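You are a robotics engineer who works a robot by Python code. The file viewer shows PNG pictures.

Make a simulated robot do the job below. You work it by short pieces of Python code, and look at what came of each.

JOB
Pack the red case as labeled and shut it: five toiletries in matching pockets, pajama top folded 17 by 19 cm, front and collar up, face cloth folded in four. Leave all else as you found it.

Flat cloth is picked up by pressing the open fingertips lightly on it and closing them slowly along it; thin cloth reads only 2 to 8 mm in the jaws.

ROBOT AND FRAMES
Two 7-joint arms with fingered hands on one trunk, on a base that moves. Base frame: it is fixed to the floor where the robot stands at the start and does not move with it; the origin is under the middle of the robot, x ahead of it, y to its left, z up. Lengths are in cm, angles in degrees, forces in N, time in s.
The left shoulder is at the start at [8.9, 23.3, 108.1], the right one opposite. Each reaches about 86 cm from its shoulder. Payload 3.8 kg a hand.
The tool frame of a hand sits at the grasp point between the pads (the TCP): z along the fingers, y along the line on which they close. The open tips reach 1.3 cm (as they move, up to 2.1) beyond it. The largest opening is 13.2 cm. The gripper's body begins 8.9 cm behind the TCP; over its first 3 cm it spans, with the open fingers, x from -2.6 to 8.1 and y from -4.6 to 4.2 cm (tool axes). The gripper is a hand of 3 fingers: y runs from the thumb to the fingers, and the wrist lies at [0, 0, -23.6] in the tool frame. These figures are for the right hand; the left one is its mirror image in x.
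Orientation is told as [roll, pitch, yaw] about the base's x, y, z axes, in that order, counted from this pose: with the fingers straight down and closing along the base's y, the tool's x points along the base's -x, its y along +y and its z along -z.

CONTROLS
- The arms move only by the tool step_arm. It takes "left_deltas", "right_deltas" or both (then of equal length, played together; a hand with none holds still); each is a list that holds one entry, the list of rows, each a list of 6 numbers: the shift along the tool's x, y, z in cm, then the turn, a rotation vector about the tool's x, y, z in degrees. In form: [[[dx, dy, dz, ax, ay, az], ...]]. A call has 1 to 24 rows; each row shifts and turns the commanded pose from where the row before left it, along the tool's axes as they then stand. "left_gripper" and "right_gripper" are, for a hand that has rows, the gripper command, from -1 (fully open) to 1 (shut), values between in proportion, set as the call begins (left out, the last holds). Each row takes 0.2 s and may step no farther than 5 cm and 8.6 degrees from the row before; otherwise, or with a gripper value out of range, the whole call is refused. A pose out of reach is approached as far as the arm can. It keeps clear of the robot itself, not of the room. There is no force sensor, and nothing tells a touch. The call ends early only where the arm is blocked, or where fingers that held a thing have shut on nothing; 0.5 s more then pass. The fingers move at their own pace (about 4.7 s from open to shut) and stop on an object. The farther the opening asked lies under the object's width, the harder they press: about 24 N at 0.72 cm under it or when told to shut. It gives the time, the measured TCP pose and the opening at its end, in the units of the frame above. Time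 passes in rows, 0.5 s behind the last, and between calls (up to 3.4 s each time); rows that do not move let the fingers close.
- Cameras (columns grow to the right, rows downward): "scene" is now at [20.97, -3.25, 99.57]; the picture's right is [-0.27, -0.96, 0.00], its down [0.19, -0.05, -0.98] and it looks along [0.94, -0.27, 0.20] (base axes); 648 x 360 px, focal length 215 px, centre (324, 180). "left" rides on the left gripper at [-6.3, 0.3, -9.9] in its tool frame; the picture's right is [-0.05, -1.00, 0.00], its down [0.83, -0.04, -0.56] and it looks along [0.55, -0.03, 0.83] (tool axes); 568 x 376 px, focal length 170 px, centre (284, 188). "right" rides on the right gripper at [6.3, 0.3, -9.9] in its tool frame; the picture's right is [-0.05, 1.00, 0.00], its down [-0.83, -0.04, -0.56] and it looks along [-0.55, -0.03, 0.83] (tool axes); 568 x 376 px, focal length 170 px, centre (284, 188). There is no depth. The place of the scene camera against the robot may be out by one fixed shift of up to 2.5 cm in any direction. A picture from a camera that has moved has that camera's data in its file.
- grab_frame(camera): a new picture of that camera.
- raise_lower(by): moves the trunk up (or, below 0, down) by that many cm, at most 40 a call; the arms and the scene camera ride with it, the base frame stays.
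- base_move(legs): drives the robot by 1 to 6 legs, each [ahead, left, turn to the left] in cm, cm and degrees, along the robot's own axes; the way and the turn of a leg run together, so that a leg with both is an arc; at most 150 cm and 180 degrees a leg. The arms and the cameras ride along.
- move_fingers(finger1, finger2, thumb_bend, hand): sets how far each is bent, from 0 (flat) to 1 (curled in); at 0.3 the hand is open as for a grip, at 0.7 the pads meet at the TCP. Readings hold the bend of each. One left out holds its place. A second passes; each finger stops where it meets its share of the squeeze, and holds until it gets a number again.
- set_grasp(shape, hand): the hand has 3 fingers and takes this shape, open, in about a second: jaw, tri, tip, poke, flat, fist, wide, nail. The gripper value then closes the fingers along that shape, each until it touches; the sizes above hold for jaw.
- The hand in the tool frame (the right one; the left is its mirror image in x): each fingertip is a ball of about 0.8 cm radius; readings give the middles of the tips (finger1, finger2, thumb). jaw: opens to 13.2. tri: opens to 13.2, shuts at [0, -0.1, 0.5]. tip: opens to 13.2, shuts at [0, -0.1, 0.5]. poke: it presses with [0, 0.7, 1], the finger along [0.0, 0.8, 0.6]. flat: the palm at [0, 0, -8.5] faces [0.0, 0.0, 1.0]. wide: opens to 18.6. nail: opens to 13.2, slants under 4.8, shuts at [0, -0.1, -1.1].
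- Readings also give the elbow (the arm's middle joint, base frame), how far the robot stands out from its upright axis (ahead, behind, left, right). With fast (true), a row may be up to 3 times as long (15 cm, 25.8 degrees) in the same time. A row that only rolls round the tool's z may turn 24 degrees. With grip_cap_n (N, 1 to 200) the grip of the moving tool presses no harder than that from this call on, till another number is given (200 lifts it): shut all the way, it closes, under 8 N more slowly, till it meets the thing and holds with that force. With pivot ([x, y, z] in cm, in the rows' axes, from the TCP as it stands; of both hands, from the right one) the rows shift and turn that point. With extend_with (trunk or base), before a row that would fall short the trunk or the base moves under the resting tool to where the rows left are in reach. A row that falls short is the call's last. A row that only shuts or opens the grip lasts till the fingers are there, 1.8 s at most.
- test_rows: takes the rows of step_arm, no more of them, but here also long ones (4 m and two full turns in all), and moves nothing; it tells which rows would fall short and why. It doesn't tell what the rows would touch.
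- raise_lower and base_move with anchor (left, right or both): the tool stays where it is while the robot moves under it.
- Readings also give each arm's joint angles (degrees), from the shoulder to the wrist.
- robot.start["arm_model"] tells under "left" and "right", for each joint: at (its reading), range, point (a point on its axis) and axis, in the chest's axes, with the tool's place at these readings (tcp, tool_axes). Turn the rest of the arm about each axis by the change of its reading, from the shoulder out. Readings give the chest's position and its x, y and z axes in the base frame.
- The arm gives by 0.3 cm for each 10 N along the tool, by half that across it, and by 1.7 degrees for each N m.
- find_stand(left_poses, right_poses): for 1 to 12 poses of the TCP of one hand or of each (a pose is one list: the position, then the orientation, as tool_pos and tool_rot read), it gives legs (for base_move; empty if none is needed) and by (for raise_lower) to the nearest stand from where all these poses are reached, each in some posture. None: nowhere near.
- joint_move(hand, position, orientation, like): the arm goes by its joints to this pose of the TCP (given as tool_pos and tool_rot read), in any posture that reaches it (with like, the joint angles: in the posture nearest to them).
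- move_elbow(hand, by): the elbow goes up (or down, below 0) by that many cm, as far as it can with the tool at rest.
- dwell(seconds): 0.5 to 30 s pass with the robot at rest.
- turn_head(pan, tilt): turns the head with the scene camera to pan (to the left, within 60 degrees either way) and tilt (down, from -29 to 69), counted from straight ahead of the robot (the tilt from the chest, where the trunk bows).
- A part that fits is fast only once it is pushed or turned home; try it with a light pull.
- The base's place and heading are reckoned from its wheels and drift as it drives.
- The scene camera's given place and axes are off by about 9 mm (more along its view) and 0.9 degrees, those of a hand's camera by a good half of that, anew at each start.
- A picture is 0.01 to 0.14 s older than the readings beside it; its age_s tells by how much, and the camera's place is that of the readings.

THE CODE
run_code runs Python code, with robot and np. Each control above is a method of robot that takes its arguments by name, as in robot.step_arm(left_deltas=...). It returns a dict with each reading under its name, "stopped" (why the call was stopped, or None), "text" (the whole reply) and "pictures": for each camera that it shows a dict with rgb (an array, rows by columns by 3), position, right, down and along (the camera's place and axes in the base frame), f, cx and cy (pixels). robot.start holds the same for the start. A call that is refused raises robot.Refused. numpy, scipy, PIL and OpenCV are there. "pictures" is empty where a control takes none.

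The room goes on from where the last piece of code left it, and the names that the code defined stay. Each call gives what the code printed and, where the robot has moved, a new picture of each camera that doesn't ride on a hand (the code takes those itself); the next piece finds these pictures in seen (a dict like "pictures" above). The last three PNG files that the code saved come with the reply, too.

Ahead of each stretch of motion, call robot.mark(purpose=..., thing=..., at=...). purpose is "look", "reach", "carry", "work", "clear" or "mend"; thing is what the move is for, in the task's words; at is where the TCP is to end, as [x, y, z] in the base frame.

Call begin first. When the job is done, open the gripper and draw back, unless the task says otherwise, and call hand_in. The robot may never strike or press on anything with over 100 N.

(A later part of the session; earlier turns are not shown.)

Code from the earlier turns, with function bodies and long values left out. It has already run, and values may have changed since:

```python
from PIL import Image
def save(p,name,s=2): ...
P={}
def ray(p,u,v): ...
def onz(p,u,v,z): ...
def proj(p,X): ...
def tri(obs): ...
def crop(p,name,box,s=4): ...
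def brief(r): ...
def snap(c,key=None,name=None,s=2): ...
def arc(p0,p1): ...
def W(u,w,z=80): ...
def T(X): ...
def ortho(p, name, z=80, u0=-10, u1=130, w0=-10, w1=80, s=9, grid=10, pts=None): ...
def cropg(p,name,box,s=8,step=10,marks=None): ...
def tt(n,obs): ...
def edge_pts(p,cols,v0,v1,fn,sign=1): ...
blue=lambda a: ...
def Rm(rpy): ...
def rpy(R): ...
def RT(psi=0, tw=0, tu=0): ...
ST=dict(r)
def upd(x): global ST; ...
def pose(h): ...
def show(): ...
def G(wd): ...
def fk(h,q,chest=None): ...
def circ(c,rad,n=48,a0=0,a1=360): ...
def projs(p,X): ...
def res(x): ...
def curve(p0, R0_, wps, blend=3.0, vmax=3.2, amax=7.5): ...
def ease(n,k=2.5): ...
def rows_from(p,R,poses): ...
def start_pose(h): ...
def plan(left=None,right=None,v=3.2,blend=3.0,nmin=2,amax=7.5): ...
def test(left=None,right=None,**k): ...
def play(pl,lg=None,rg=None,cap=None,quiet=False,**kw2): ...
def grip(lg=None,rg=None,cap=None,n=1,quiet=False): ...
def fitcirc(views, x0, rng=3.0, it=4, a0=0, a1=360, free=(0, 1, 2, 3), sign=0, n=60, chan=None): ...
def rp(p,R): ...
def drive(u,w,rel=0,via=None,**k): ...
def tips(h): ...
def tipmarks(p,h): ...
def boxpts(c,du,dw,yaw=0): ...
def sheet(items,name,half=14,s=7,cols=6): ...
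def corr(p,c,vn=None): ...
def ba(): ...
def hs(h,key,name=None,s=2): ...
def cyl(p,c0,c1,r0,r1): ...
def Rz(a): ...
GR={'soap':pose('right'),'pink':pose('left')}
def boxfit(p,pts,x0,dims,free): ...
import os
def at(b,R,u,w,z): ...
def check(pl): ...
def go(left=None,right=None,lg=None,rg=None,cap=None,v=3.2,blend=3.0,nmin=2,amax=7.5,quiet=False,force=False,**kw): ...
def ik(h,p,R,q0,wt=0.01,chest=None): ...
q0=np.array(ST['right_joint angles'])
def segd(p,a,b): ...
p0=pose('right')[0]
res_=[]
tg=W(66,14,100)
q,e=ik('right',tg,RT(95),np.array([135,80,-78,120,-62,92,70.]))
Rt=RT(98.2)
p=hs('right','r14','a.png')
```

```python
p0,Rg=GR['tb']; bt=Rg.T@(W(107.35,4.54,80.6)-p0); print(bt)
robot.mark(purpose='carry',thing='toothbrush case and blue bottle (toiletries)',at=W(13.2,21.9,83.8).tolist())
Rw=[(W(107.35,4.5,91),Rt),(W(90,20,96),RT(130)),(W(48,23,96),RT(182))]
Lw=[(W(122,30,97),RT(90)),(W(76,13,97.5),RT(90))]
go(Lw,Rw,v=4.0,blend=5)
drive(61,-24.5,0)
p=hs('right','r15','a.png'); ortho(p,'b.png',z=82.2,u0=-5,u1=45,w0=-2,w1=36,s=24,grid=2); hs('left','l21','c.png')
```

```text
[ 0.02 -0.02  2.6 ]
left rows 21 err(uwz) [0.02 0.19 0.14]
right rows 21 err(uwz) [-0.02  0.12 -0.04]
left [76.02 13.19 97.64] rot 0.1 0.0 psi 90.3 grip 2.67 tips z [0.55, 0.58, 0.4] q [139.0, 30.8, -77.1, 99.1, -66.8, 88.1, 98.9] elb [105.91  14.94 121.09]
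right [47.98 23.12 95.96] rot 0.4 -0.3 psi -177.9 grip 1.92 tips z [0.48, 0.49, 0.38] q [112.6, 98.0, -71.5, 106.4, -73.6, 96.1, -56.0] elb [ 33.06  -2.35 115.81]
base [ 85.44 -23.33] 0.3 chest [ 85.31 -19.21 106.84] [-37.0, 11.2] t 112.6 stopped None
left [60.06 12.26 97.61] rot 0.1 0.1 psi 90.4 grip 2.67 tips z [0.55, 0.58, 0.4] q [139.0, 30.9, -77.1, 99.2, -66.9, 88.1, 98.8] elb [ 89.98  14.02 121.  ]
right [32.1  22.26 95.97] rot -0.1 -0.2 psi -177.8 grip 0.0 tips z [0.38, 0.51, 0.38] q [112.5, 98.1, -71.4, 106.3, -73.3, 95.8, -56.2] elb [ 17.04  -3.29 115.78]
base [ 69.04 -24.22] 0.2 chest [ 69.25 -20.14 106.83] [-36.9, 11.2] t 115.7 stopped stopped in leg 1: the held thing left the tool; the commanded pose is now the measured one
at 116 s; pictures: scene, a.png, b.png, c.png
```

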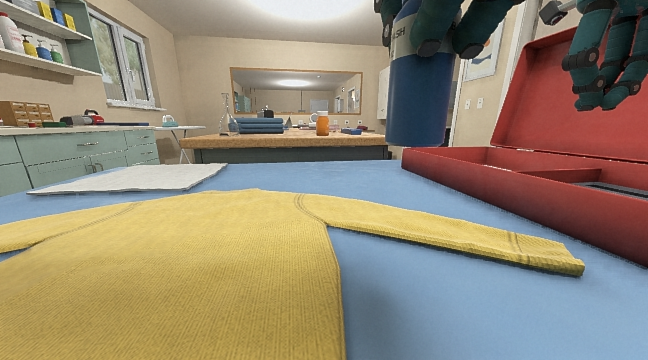

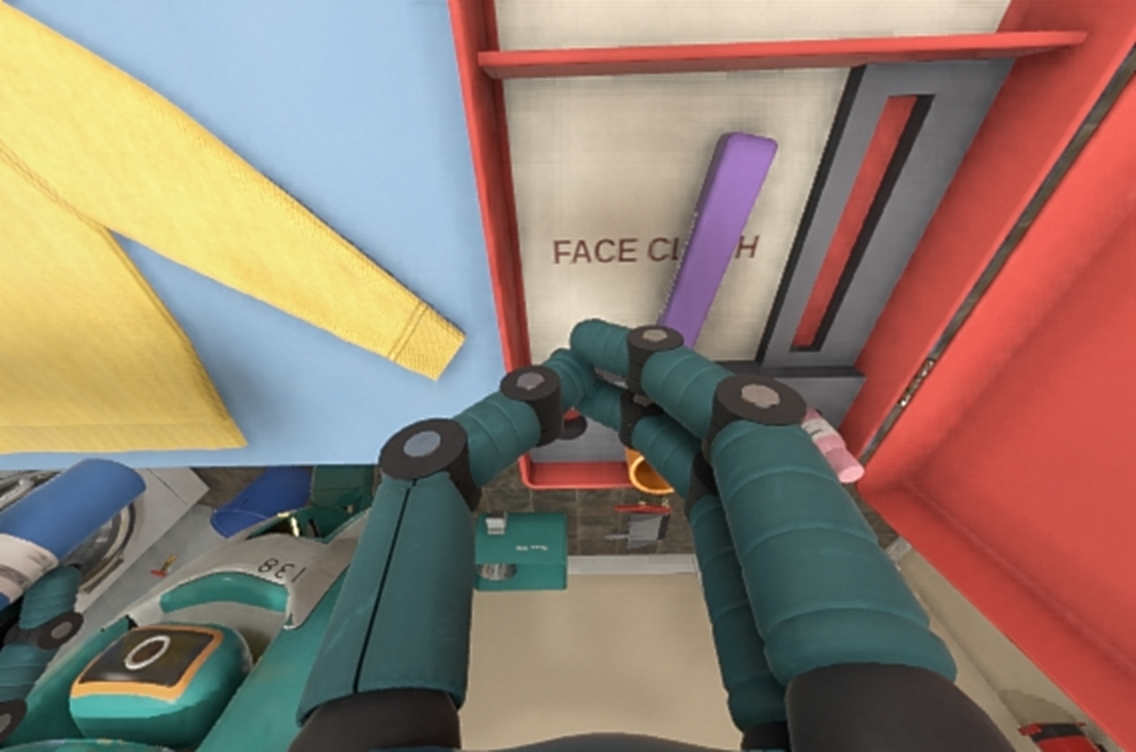

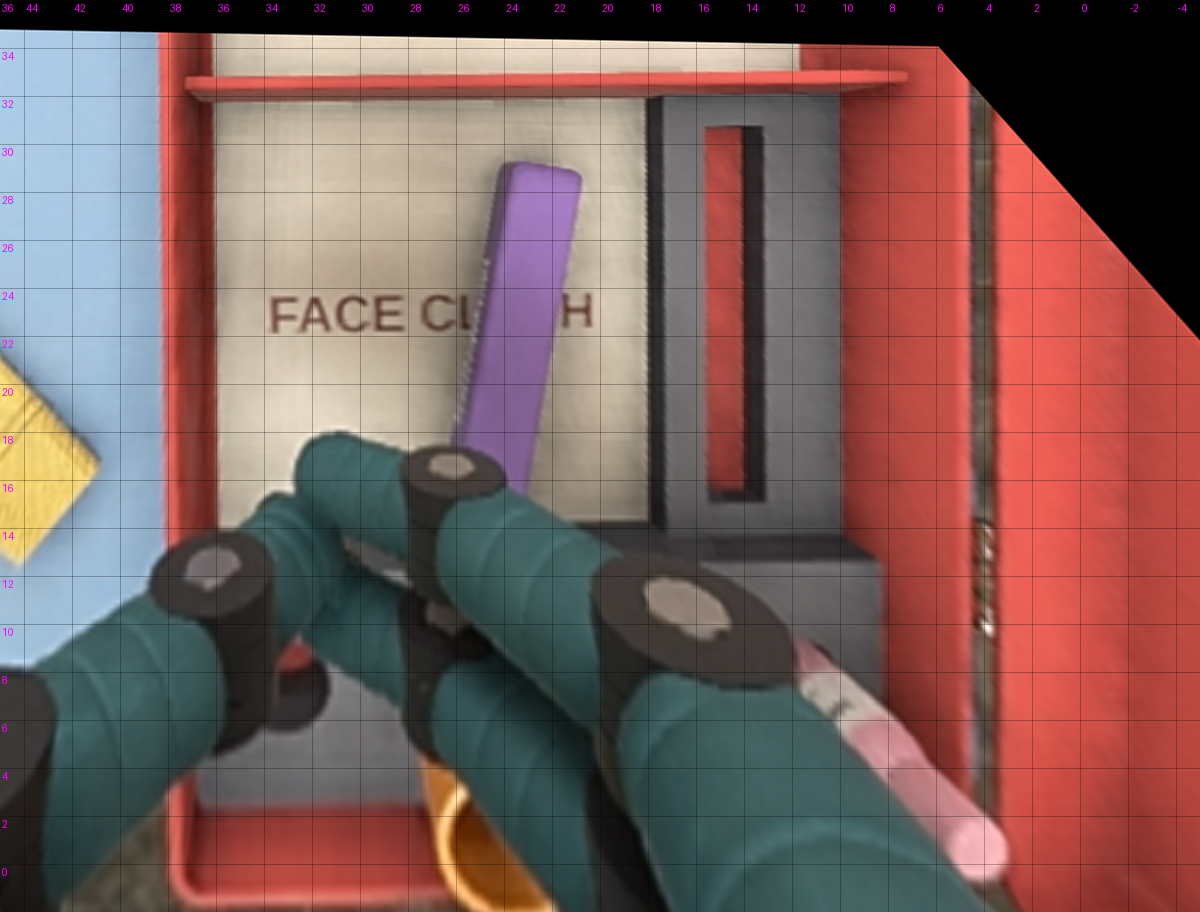

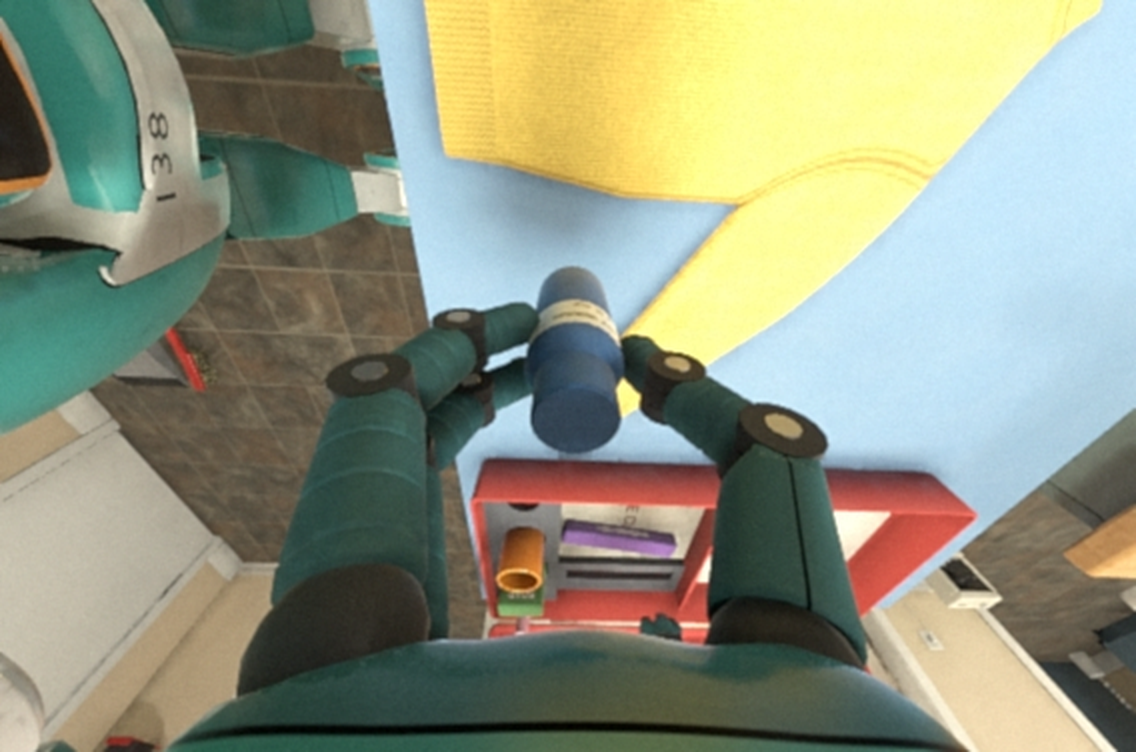

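```python
robot.mark(purpose='carry',thing='blue bottle (toiletry)',at=W(33,9,86.9).tolist())
drive(59.5,-24.5,0)
p=hs('right','r16','a.png'); ortho(p,'b.png',z=83.4,u0=-5,u1=45,w0=-2,w1=36,s=24,grid=2); p=hs('left','l22','c.png')
print('mid',fitcirc([p],[33.3,9.0,83.6,1.82],chan=[0,1,1],rng=5,it=8,free=(0,1)))
```

```text
left [50.37 11.99 97.6 ] rot 0.1 0.1 psi 90.2 grip 2.67 tips z [0.55, 0.58, 0.4] q [139.0, 30.9, -77.1, 99.2, -66.9, 88.1, 98.8] elb [ 80.32  13.83 120.99]
right [22.39 21.9  95.96] rot -0.1 -0.2 psi -178.0 grip 0.0 tips z [0.54, 0.51, 0.27] q [112.5, 98.1, -71.4, 106.3, -73.3, 95.8, -56.2] elb [  7.41  -3.66 115.8 ]
base [ 59.55 -24.62] 0.0 chest [ 59.69 -20.37 106.85] [-36.9, 11.2] t 117.5 stopped None
mid (array([32.46,  8.6 , 83.6 ,  1.82]), 1.35)
at 118 s; pictures: scene, a.png, b.png, c.png
```

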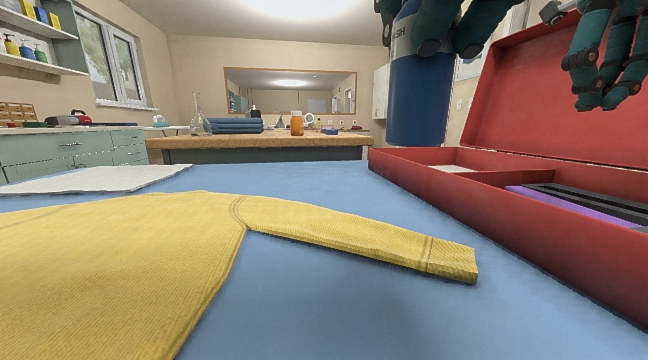

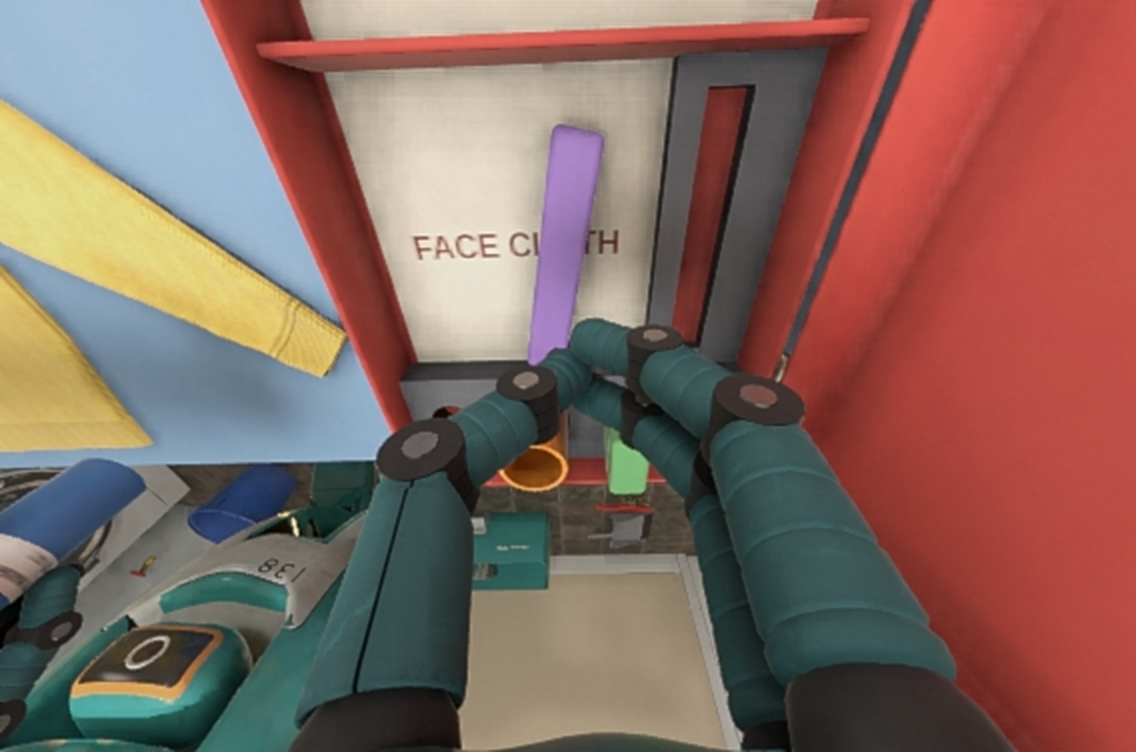

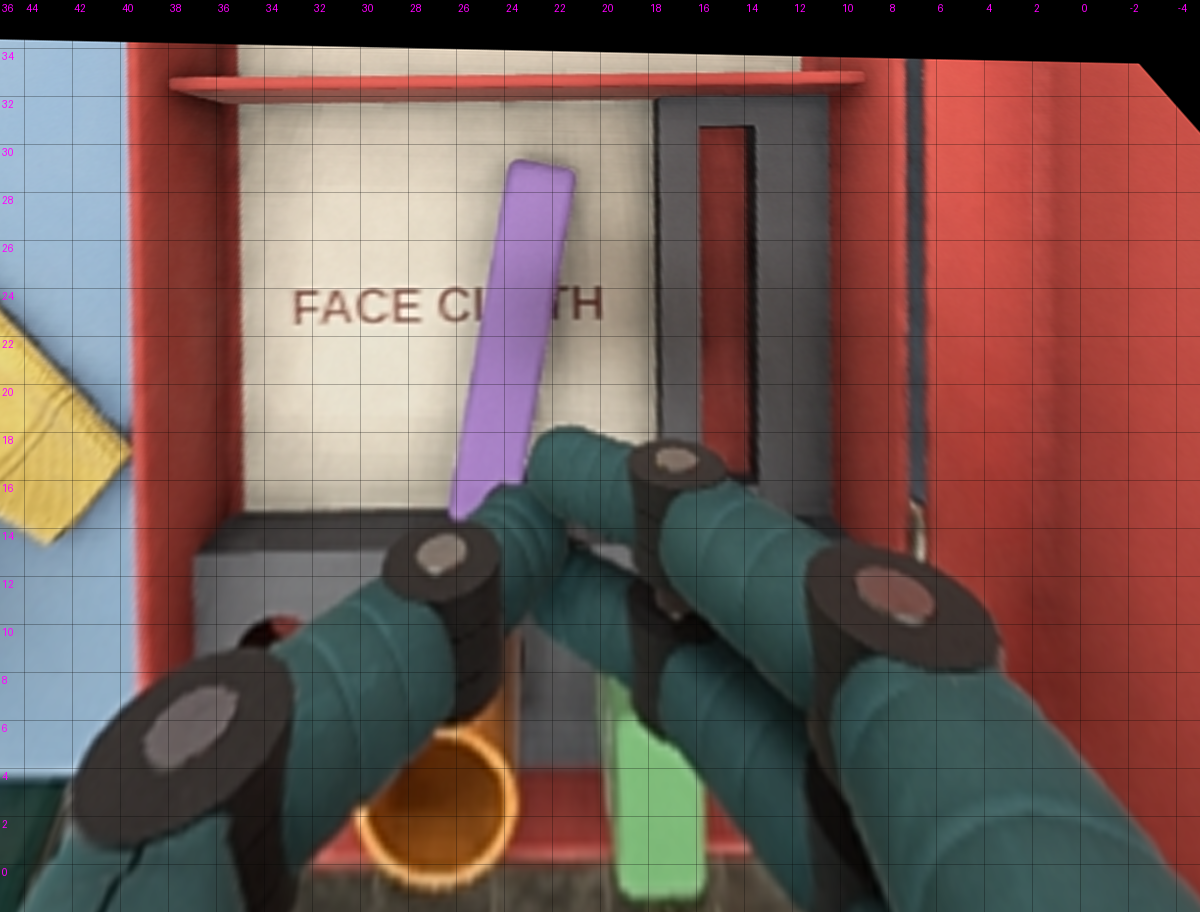

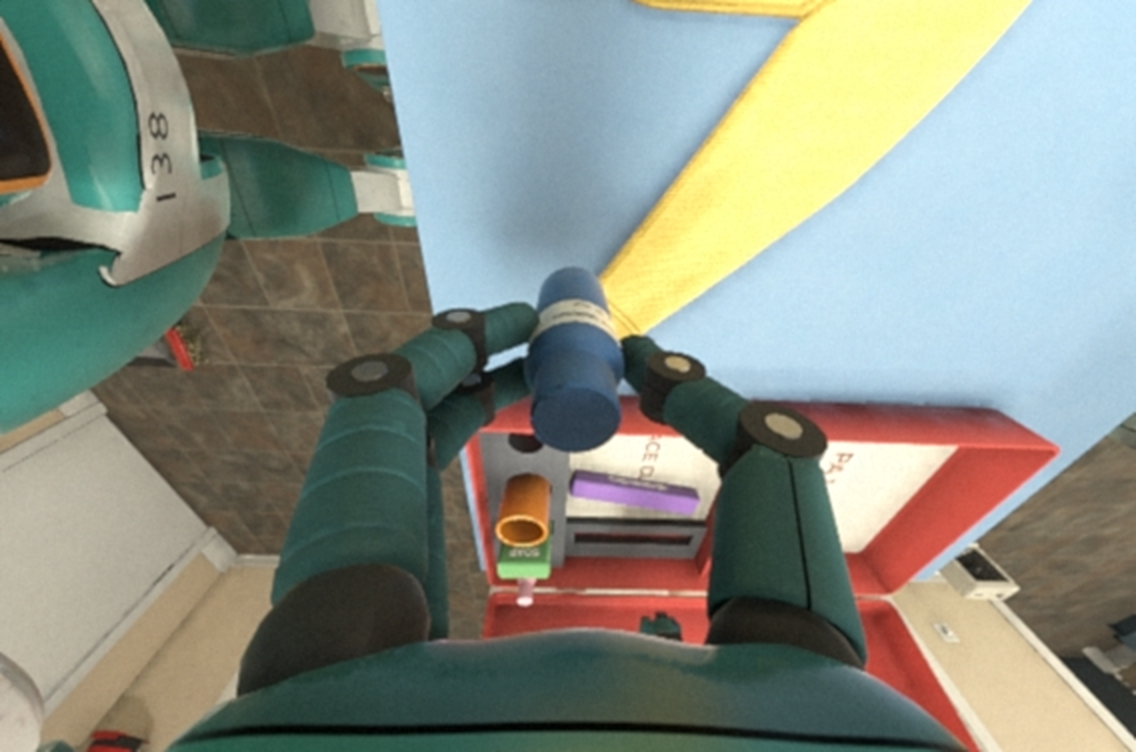

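```python
p=P['l22']; t,R=pose('left'); c=T(t)
foot=fitcirc([p],[c[0]+.1,c[1],c[2]-5.7,1.6],rng=2.5,it=8,a0=-60,a1=60,free=(0,1)); cap=fitcirc([p],[c[0],c[1],c[2]+3.15,1.25],rng=3,it=8,a0=90,a1=270,free=(0,1)); print(foot[0]-np.r_[c,0],cap[0]-np.r_[c,0])
go([(W(33.1,8.8,96),RT(90)),(W(33.1,8.8,91),RT(90))],v=2.8,blend=2.5)
p=hs('left','l23'); c=T(pose('left')[0])
foot=fitcirc([p],[c[0]+.1,c[1],c[2]-5.7,1.6],rng=2.5,it=8,a0=-60,a1=60,free=(0,1)); pk=fitcirc([p],[33.2,8.8,83.6,1.82],rng=3,it=8,a0=-60,a1=60,free=(0,1),chan=[1,1,1]); print(foot,pk)
cropg(p,'a.png',(235,90,335,215),8,marks=cyl(p,foot[0][:3],pk[0][:3],1.6,1.82)); save(p,'b.png')
```

```text
[ 0.2   0.01 -5.7   1.6 ] [-0.02  0.1   3.15  1.25]
left rows 11 err(uwz) [-0.03 -0.02  0.06]
left [33.07  8.78 91.06] rot 0.2 0.1 psi 90.2 grip 2.67 tips z [0.55, 0.58, 0.4] q [141.2, -2.7, -80.8, 63.1, -70.1, 85.1, 94.7] elb [ 63.01   8.38 116.2 ]
right [22.4  21.9  95.98] rot -0.1 -0.2 psi -178.0 grip 0.0 tips z [0.54, 0.51, 0.27] q [112.5, 98.1, -71.4, 106.3, -73.3, 95.8, -56.2] elb [  7.41  -3.66 115.8 ]
base [ 59.53 -24.63] 0.0 chest [ 59.7  -20.39 106.85] [-36.9, 11.2] t 120.1 stopped None
(array([33.29,  8.81, 85.36,  1.6 ]), 0.27) (array([32.82,  9.  , 83.6 ,  1.82]), 0.85)
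at 120 s; pictures: scene, a.png, b.png
```

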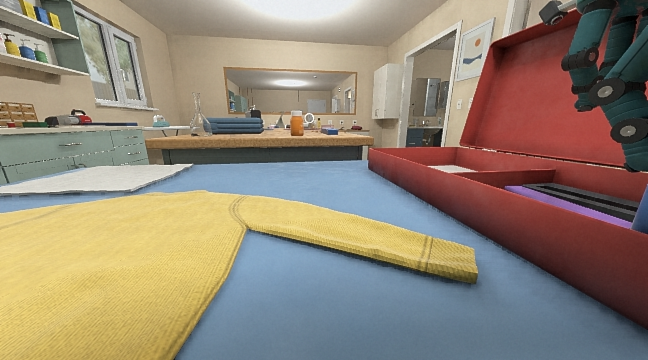

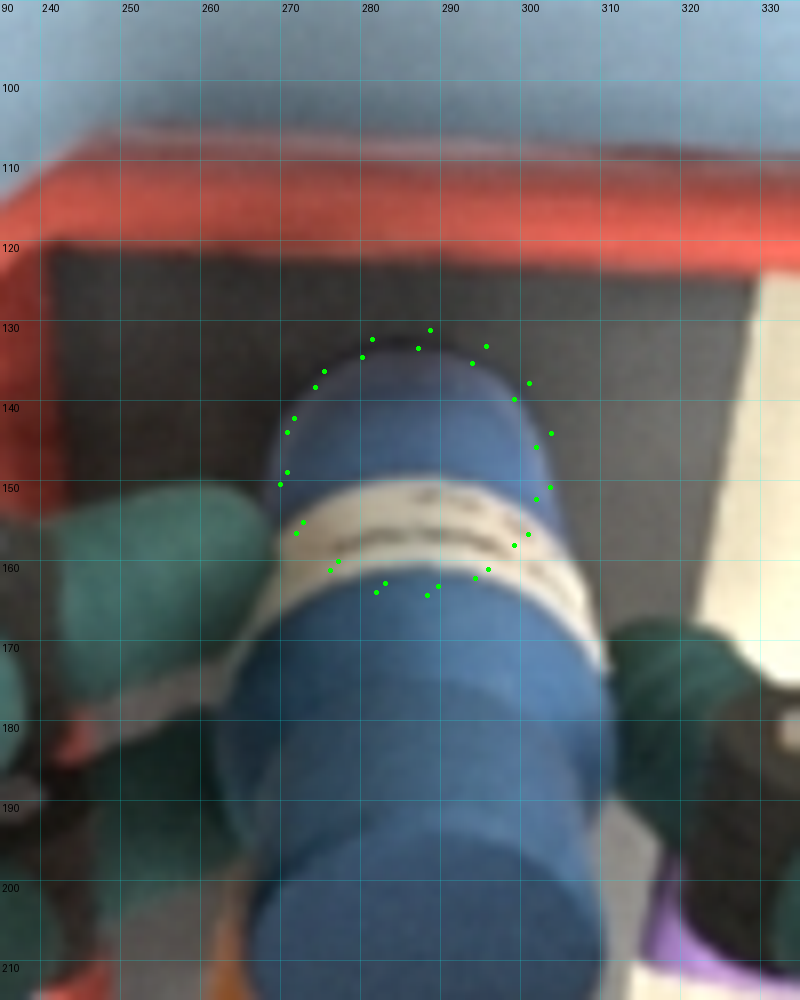

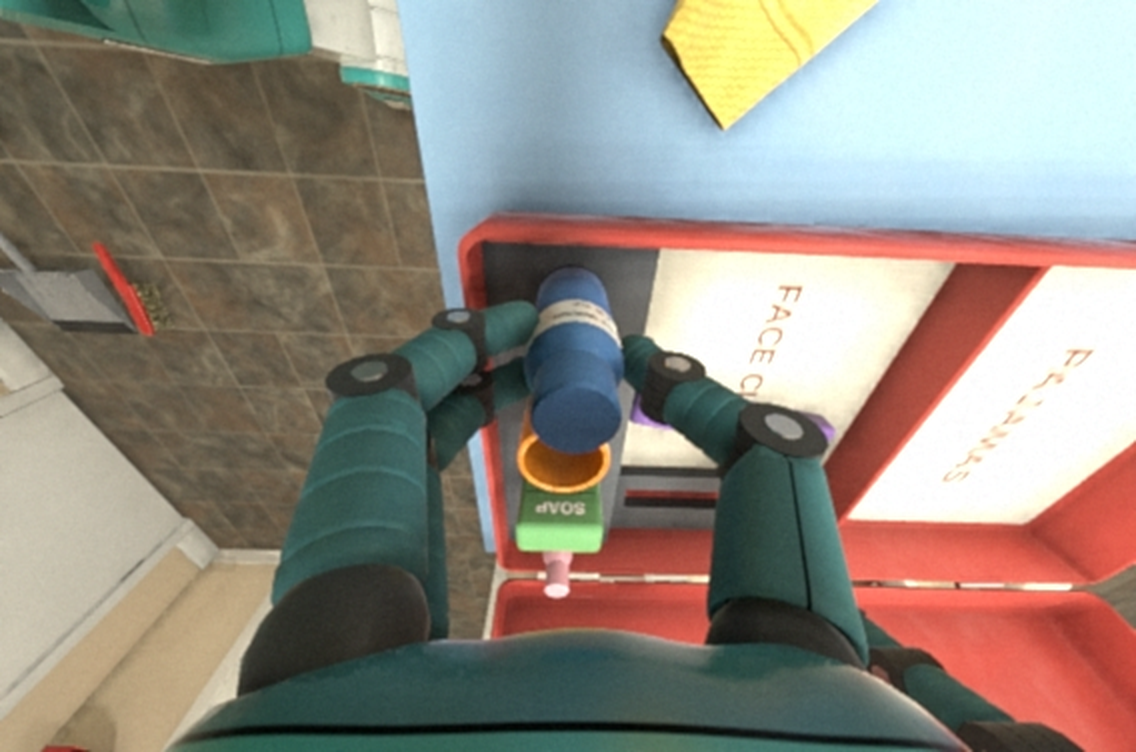

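```python
p=P['l23']; q=dict(p); q['rgb']=(255*(p['rgb']/255.)**.5).astype(np.uint8)
a=ortho(q,None,z=83.6,u0=26,u1=40,w0=0,w1=16,s=45,grid=1); b=ortho(P['l13'],None,z=83.6,u0=26,u1=40,w0=0,w1=16,s=45,grid=1)
im=Image.new('RGB',(1270,720)); im.paste(a,(0,0)); im.paste(b,(640,0)); im.save('a.png')
a=ortho(p,None,z=81.1,u0=22,u1=40,w0=12,w1=34,s=35,grid=1); b=ortho(P['l13'],None,z=81.1,u0=22,u1=40,w0=12,w1=34,s=35,grid=1)
im=Image.new('RGB',(1270,770)); im.paste(a,(0,0)); im.paste(b,(640,0)); im.save('b.png')
print(fitcirc([P['l13']],[32.2,8.3,83.6,1.82],chan=[1,1,1],rng=3,it=8,free=(0,1,3)))
```

```text
(array([32.17,  8.26, 83.6 ,  1.81]), 0.13)
at 120 s; pictures: a.png, b.png
```

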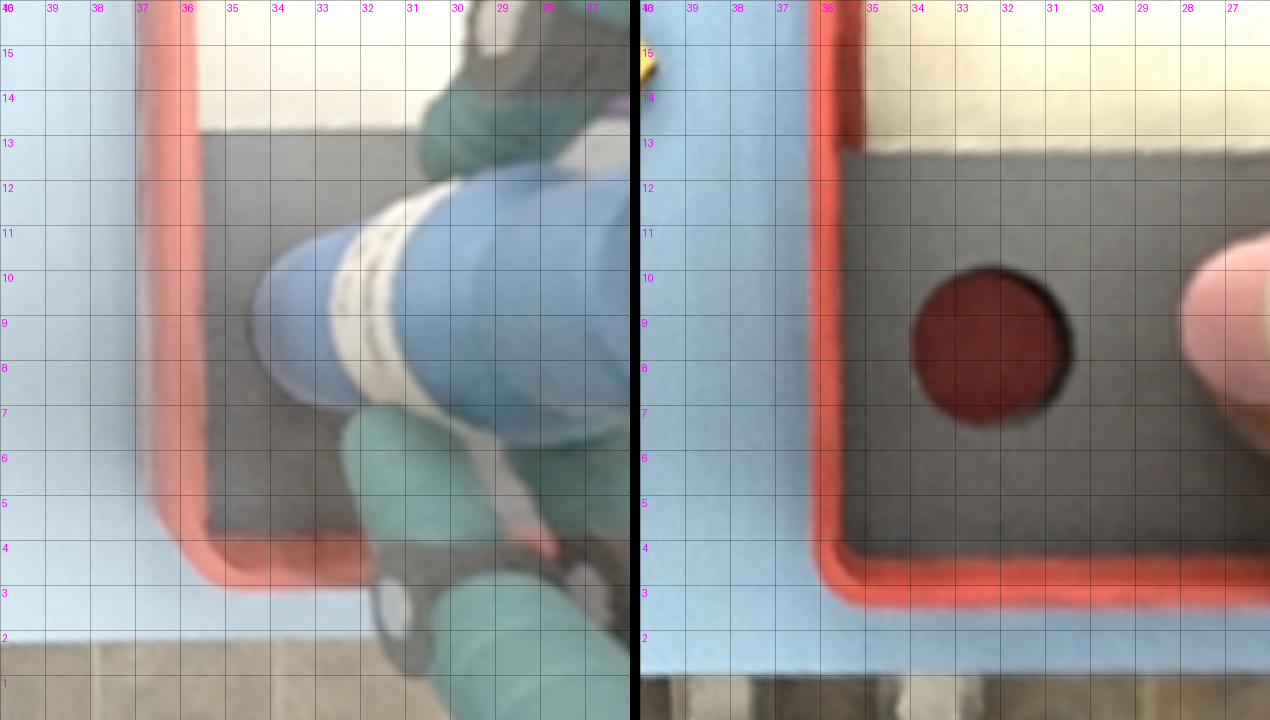

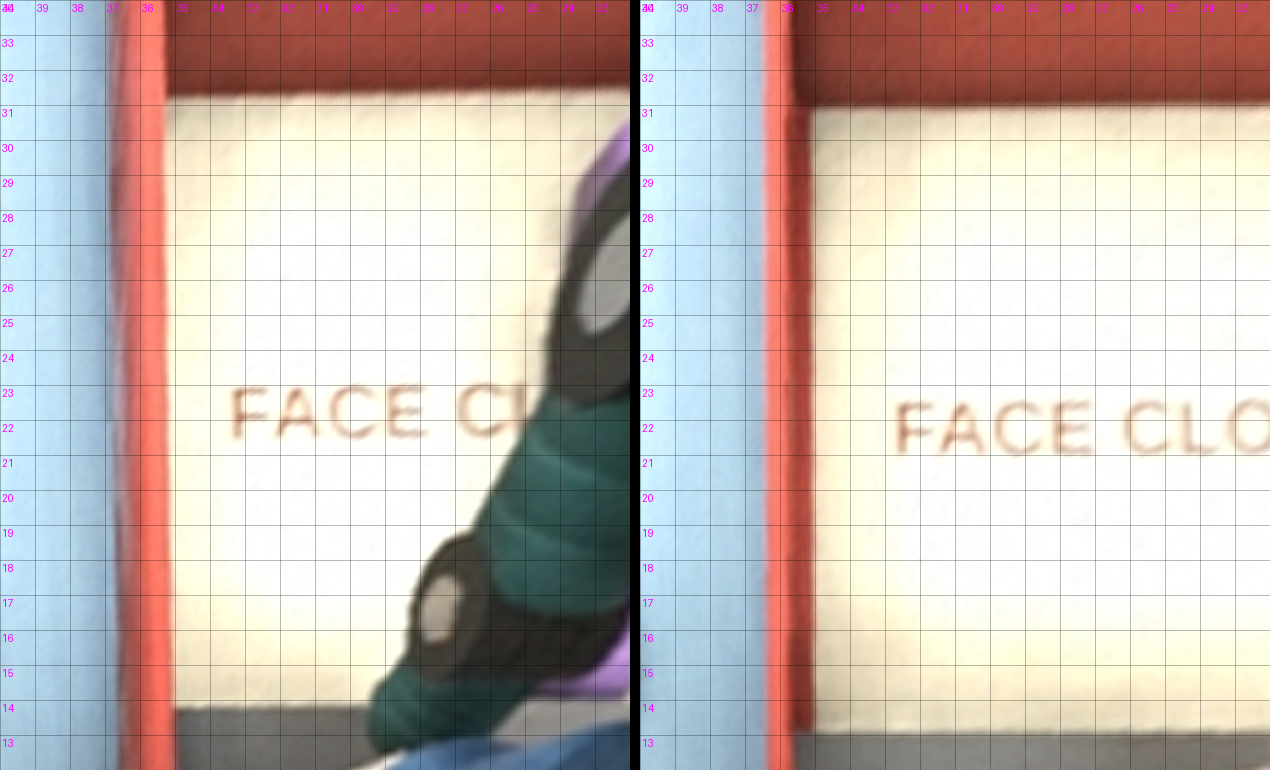

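```python
go([(W(32.58,8.74,90.2),RT(90)),(W(32.58,8.74,86.95),RT(90))],v=1.0,blend=.3)
p=hs('left','l24','a.png'); print(ST['left_fingertips'])
```

```text
left rows 7 err(uwz) [ 0.04  0.07 -0.02]
left [32.62  8.81 86.93] rot -0.3 0.1 psi 89.8 grip 2.67 tips z [0.55, 0.58, 0.4] q [138.0, -4.9, -83.8, 63.0, -72.7, 81.5, 95.0] elb [ 62.44   8.54 114.02]
right [22.39 21.89 95.98] rot -0.1 -0.2 psi -178.0 grip 0.0 tips z [0.54, 0.51, 0.27] q [112.5, 98.1, -71.4, 106.3, -73.3, 95.8, -56.2] elb [  7.41  -3.66 115.8 ]
base [ 59.53 -24.62] 0.0 chest [ 59.7  -20.39 106.85] [-36.9, 11.2] t 121.8 stopped None
[[-1.21, 1.96, 0.55], [1.15, 1.92, 0.58], [-0.03, -2.38, 0.4]]
at 122 s; pictures: scene, a.png
```

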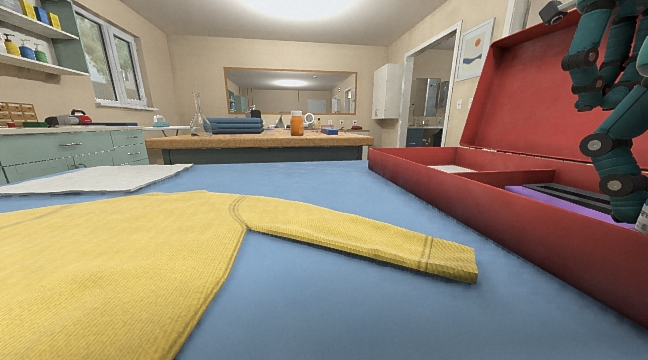

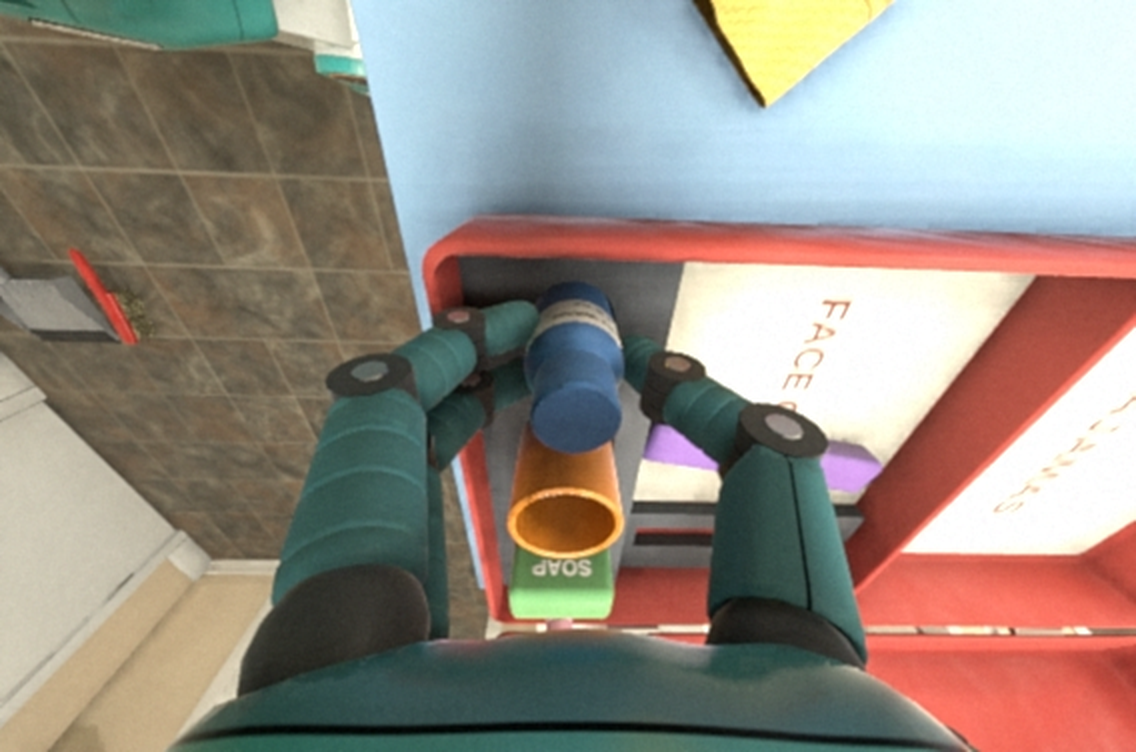

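```python
robot.mark(purpose='clear',thing='blue bottle (toiletry)',at=W(70,22,102).tolist())
grip(lg=4.6,quiet=True)
go([(W(32.6,8.78,94),RT(90)),(W(42,12,98),RT(70))],v=3.0,blend=2,quiet=True)
robot.mark(purpose='mend',thing='toothbrush case (toiletry), fallen into the face cloth bay',at=W(24.4,17.6,82.6).tolist())
RL=RT(0,0,-45); RH=RT(180,0,45); Rt=RT(170.3)
go([(W(66,22,104),RL)],[(W(24.4,17.6,91),Rt)],lg=4.6,rg=5.2,v=3.2,nmin=10)
p=hs('right','r17','a.png'); ortho(p,'b.png',z=83.2,u0=10,u1=38,w0=8,w1=34,s=35,grid=1)
```

```text
left rows 14 err(uwz) [-0.08  0.01  0.07]
right rows 14 err(uwz) [-0.01  0.02  0.  ]
left [ 65.92  22.01 104.07] rot -44.9 0.2 psi -0.2 grip 4.5 tips z [0.6, 0.52, 0.51] q [100.9, 73.3, -44.1, 110.3, -58.4, 69.9, -26.8] elb [106.03   7.06 109.9 ]
right [24.39 17.62 91.  ] rot 0.1 0.1 psi 170.5 grip 5.12 tips z [0.46, 0.62, 0.39] q [107.5, 103.1, -73.0, 120.2, -75.2, 87.0, -37.7] elb [  6.38  -6.2  115.51]
base [ 59.53 -24.62] 0.0 chest [ 59.7  -20.38 106.8 ] [-36.9, 11.2] t 128.3 stopped None
at 128 s; pictures: scene, a.png, b.png
```

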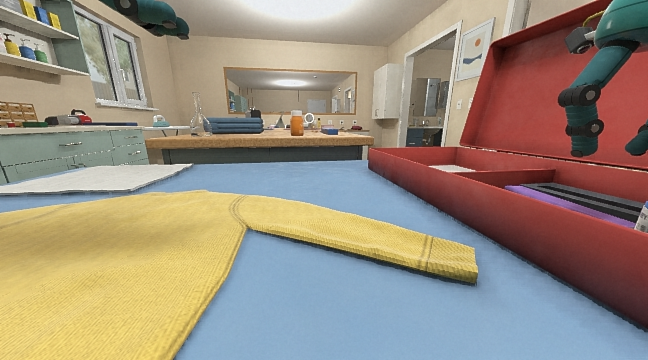

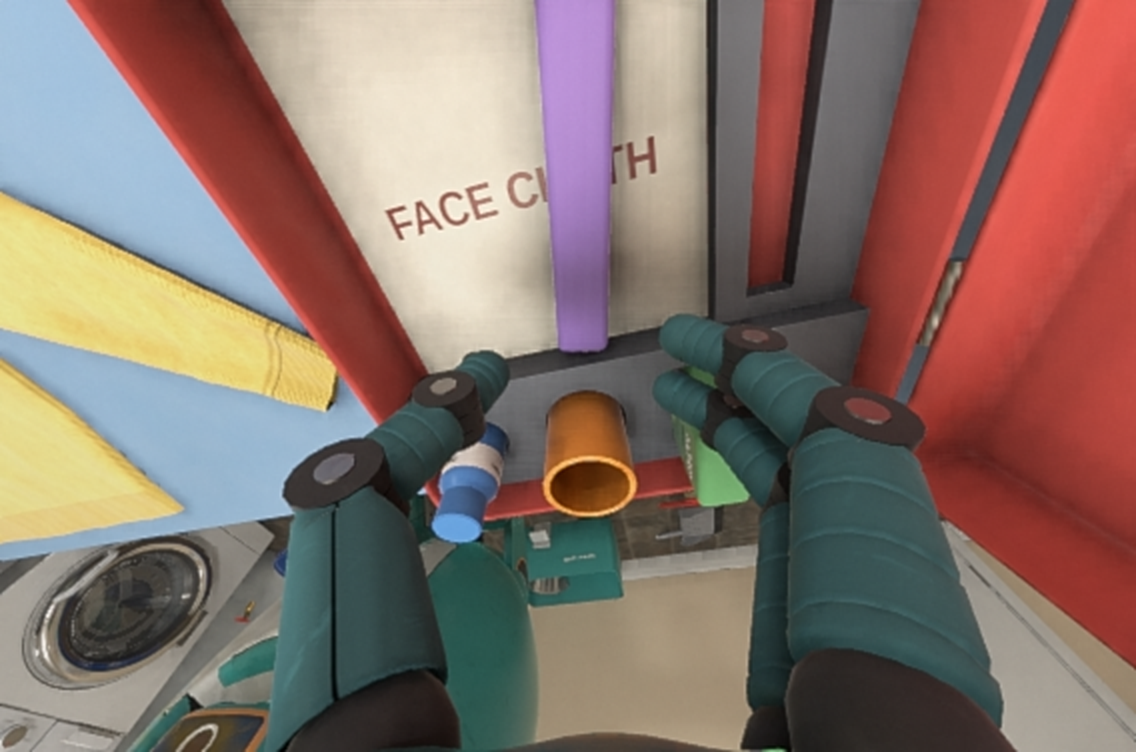

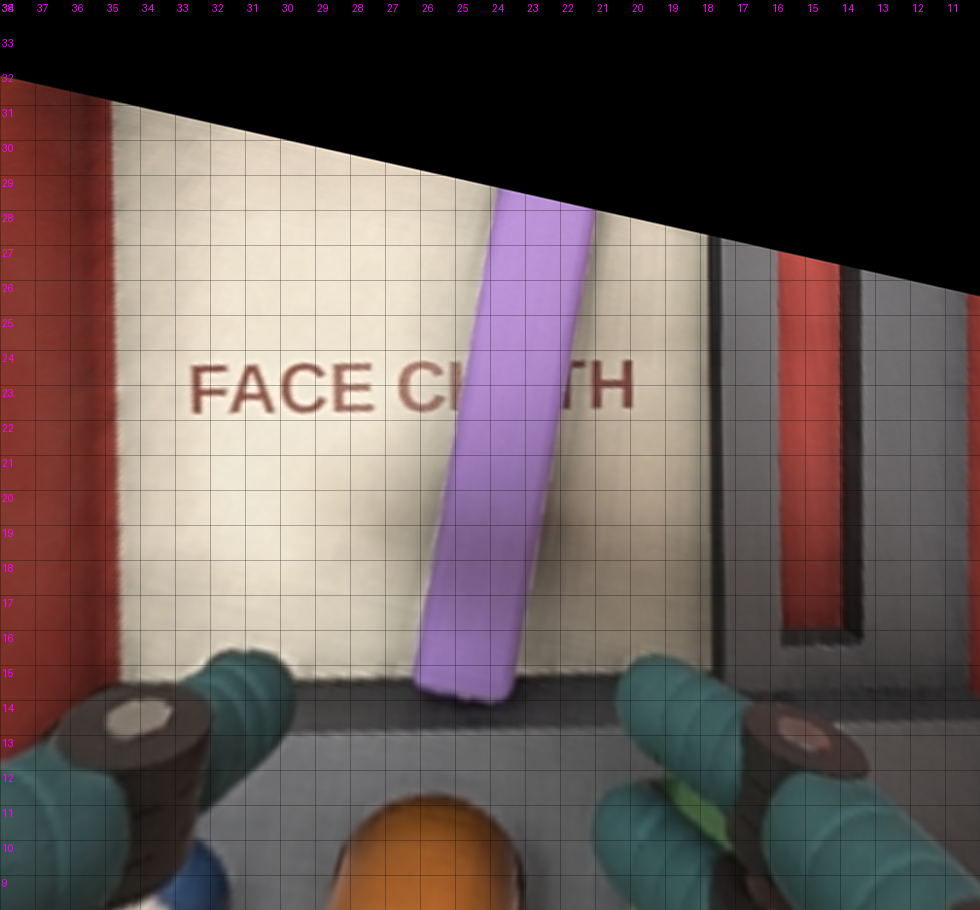

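```python
go(right=[(W(24.23,17.4,82.6),Rt)],rg=4.4,v=1.7)
grip(rg=0,cap=12,n=4); print(ST['right_fingertips'])
GR['tb']=pose('right'); p=hs('right','r18','a.png')
```

```text
right rows 8 err(uwz) [-0.01 -0.06  0.01]
left [ 65.9   21.99 104.07] rot -44.8 0.2 psi -0.2 grip 4.5 tips z [0.6, 0.52, 0.51] q [100.9, 73.3, -44.1, 110.4, -58.5, 70.0, -26.7] elb [106.04   7.07 110.02]
right [24.22 17.34 82.61] rot 0.2 0.0 psi 169.9 grip 4.43 tips z [0.47, 0.55, 0.31] q [97.5, 101.0, -77.3, 122.3, -84.1, 75.2, -35.4] elb [  6.17  -5.3  113.6 ]
base [ 59.53 -24.62] 0.0 chest [ 59.7  -20.37 106.8 ] [-36.9, 11.2] t 130.2 stopped None
left [ 65.9   21.99 104.07] rot -44.8 0.2 psi -0.2 grip 4.5 tips z [0.6, 0.52, 0.51] q [100.9, 73.3, -44.1, 110.4, -58.5, 70.0, -26.7] elb [106.04   7.07 110.02]
right [24.21 17.31 82.61] rot 0.2 0.0 psi 169.9 grip 2.79 tips z [0.58, 0.56, 0.31] q [97.5, 101.0, -77.3, 122.3, -84.0, 75.2, -35.4] elb [  6.17  -5.3  113.6 ]
base [ 59.53 -24.62] 0.0 chest [ 59.7  -20.38 106.8 ] [-36.9, 11.2] t 132.1 stopped None
[[1.22, 2.01, 0.58], [-1.2, 1.94, 0.56], [0.05, -2.15, 0.31]]
at 132 s; pictures: scene, a.png
```

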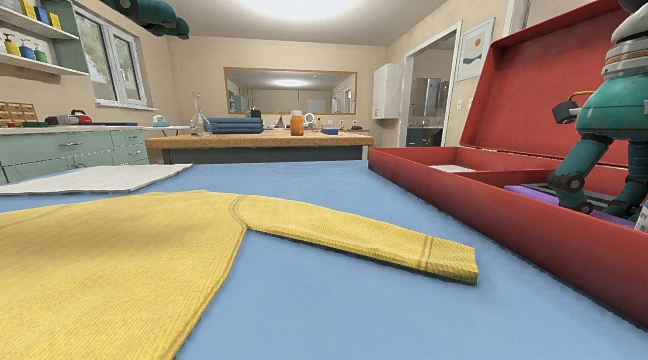

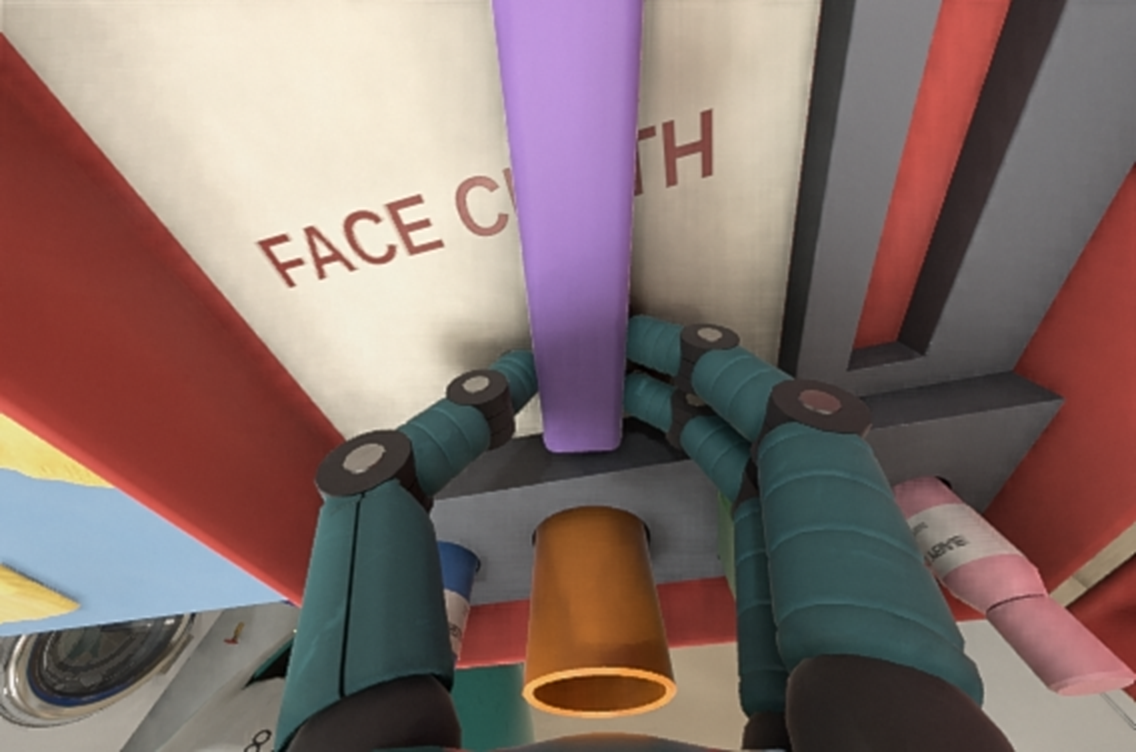

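```python
go(right=[(W(24.23,17.5,92),Rt),(W(40,20,96),RT(178,0,20)),(W(57,19,95),RH)],v=3.0,blend=4)
p=hs('right','r19','a.png'); q=hs('left','l25','b.png')
```

```text
right rows 17 err(uwz) [-0.02 -0.08  0.16]
left [ 65.89  21.98 104.07] rot -44.8 0.2 psi -0.2 grip 4.5 tips z [0.6, 0.52, 0.51] q [100.8, 73.3, -44.2, 110.4, -58.5, 69.9, -26.8] elb [106.04   7.07 110.02]
right [56.98 18.92 95.16] rot -45.3 -0.2 psi -180.0 grip 2.79 tips z [0.58, 0.56, 0.31] q [106.0, 76.2, -67.2, 122.2, -63.6, 47.9, -26.0] elb [ 12.97   6.58 111.31]
base [ 59.53 -24.63] 0.0 chest [ 59.69 -20.4  106.88] [-36.9, 11.2] t 136.0 stopped None
at 136 s; pictures: scene, a.png, b.png
```

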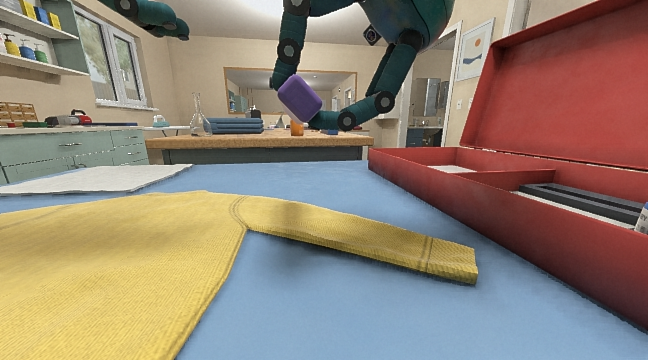

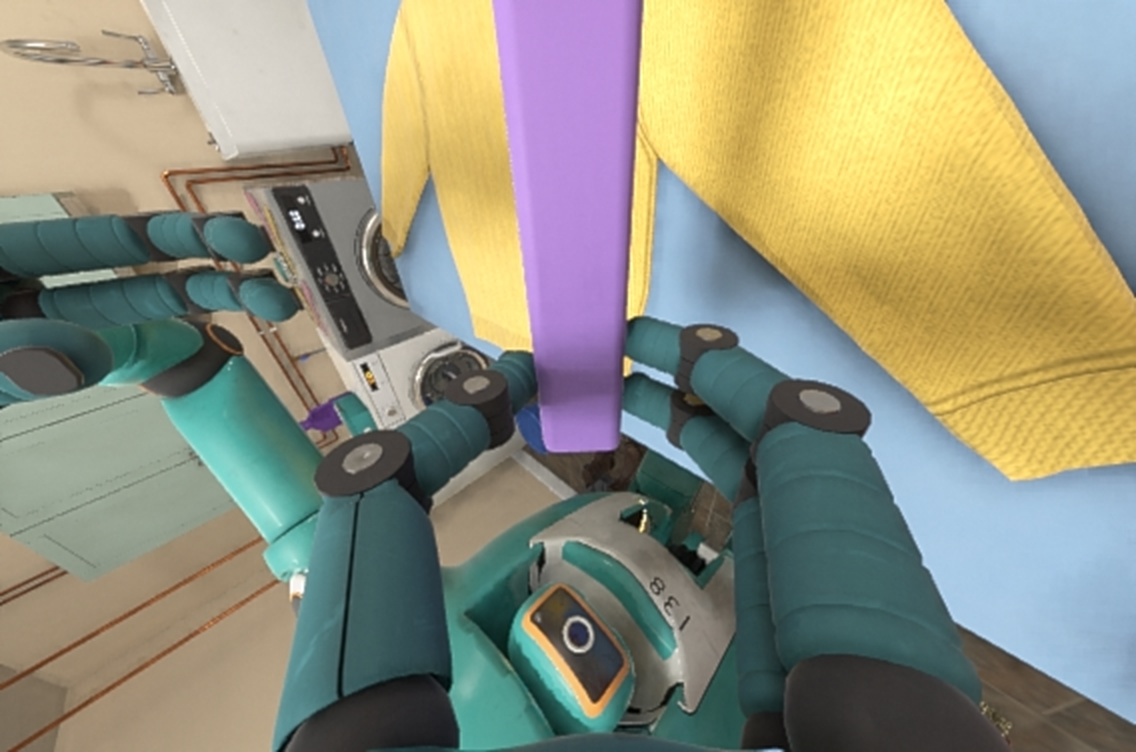

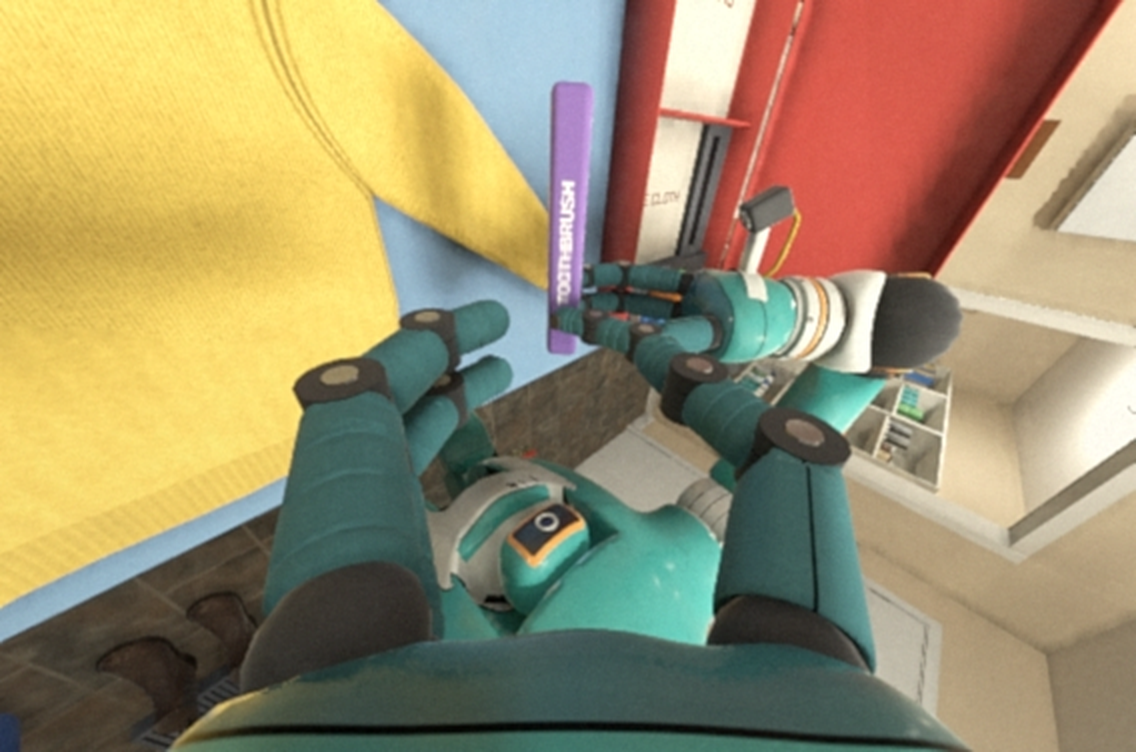

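```python
t,R=pose('right'); cen=t+R@np.array([4.1,0,.5]); print(T(cen))
gl=cen+W(0,.4)-W(0,0)-RL[:,2]*.55
go([(gl-RL[:,2]*4.0,RL)],v=2.0)
q=hs('left','l26'); t,R=pose('left')
def box3(c,R,d): return np.array([c+R@np.array([a*d[0]/2,b*d[1]/2,-d[2]/2]) for a,b in [(-1,-1),(1,-1),(1,1),(-1,1)]])
cropg(q,'a.png',(230,20,350,220),4,marks=list(projs(q,box3(cen,RL,(15,2.0,2.8)))))
cropg(P['l25'],'b.png',(230,20,350,220),4,marks=list(projs(P['l25'],box3(cen,RL,(15,2.0,2.8)))))
im=Image.new('RGB',(980,800)); im.paste(Image.open('a.png'),(0,0)); im.paste(Image.open('b.png'),(490,0)); im.save('a.png'); os.remove('b.png')
```

```text
[57.34 23.01 94.79]
left rows 7 err(uwz) [0.01 0.03 0.01]
left [60.56 23.44 98.02] rot -44.8 -0.2 psi 0.2 grip 4.5 tips z [0.6, 0.52, 0.51] q [98.9, 64.6, -50.2, 110.4, -69.4, 62.9, -23.4] elb [102.86   9.95 106.99]
right [57.   18.91 95.14] rot -45.3 -0.2 psi -180.0 grip 2.79 tips z [0.58, 0.56, 0.31] q [106.0, 76.1, -67.2, 122.2, -63.6, 47.9, -25.9] elb [ 13.06   6.56 111.29]
base [ 59.53 -24.63] 0.0 chest [ 59.69 -20.4  106.88] [-36.9, 11.2] t 137.9 stopped None
at 138 s; pictures: scene, a.png
```

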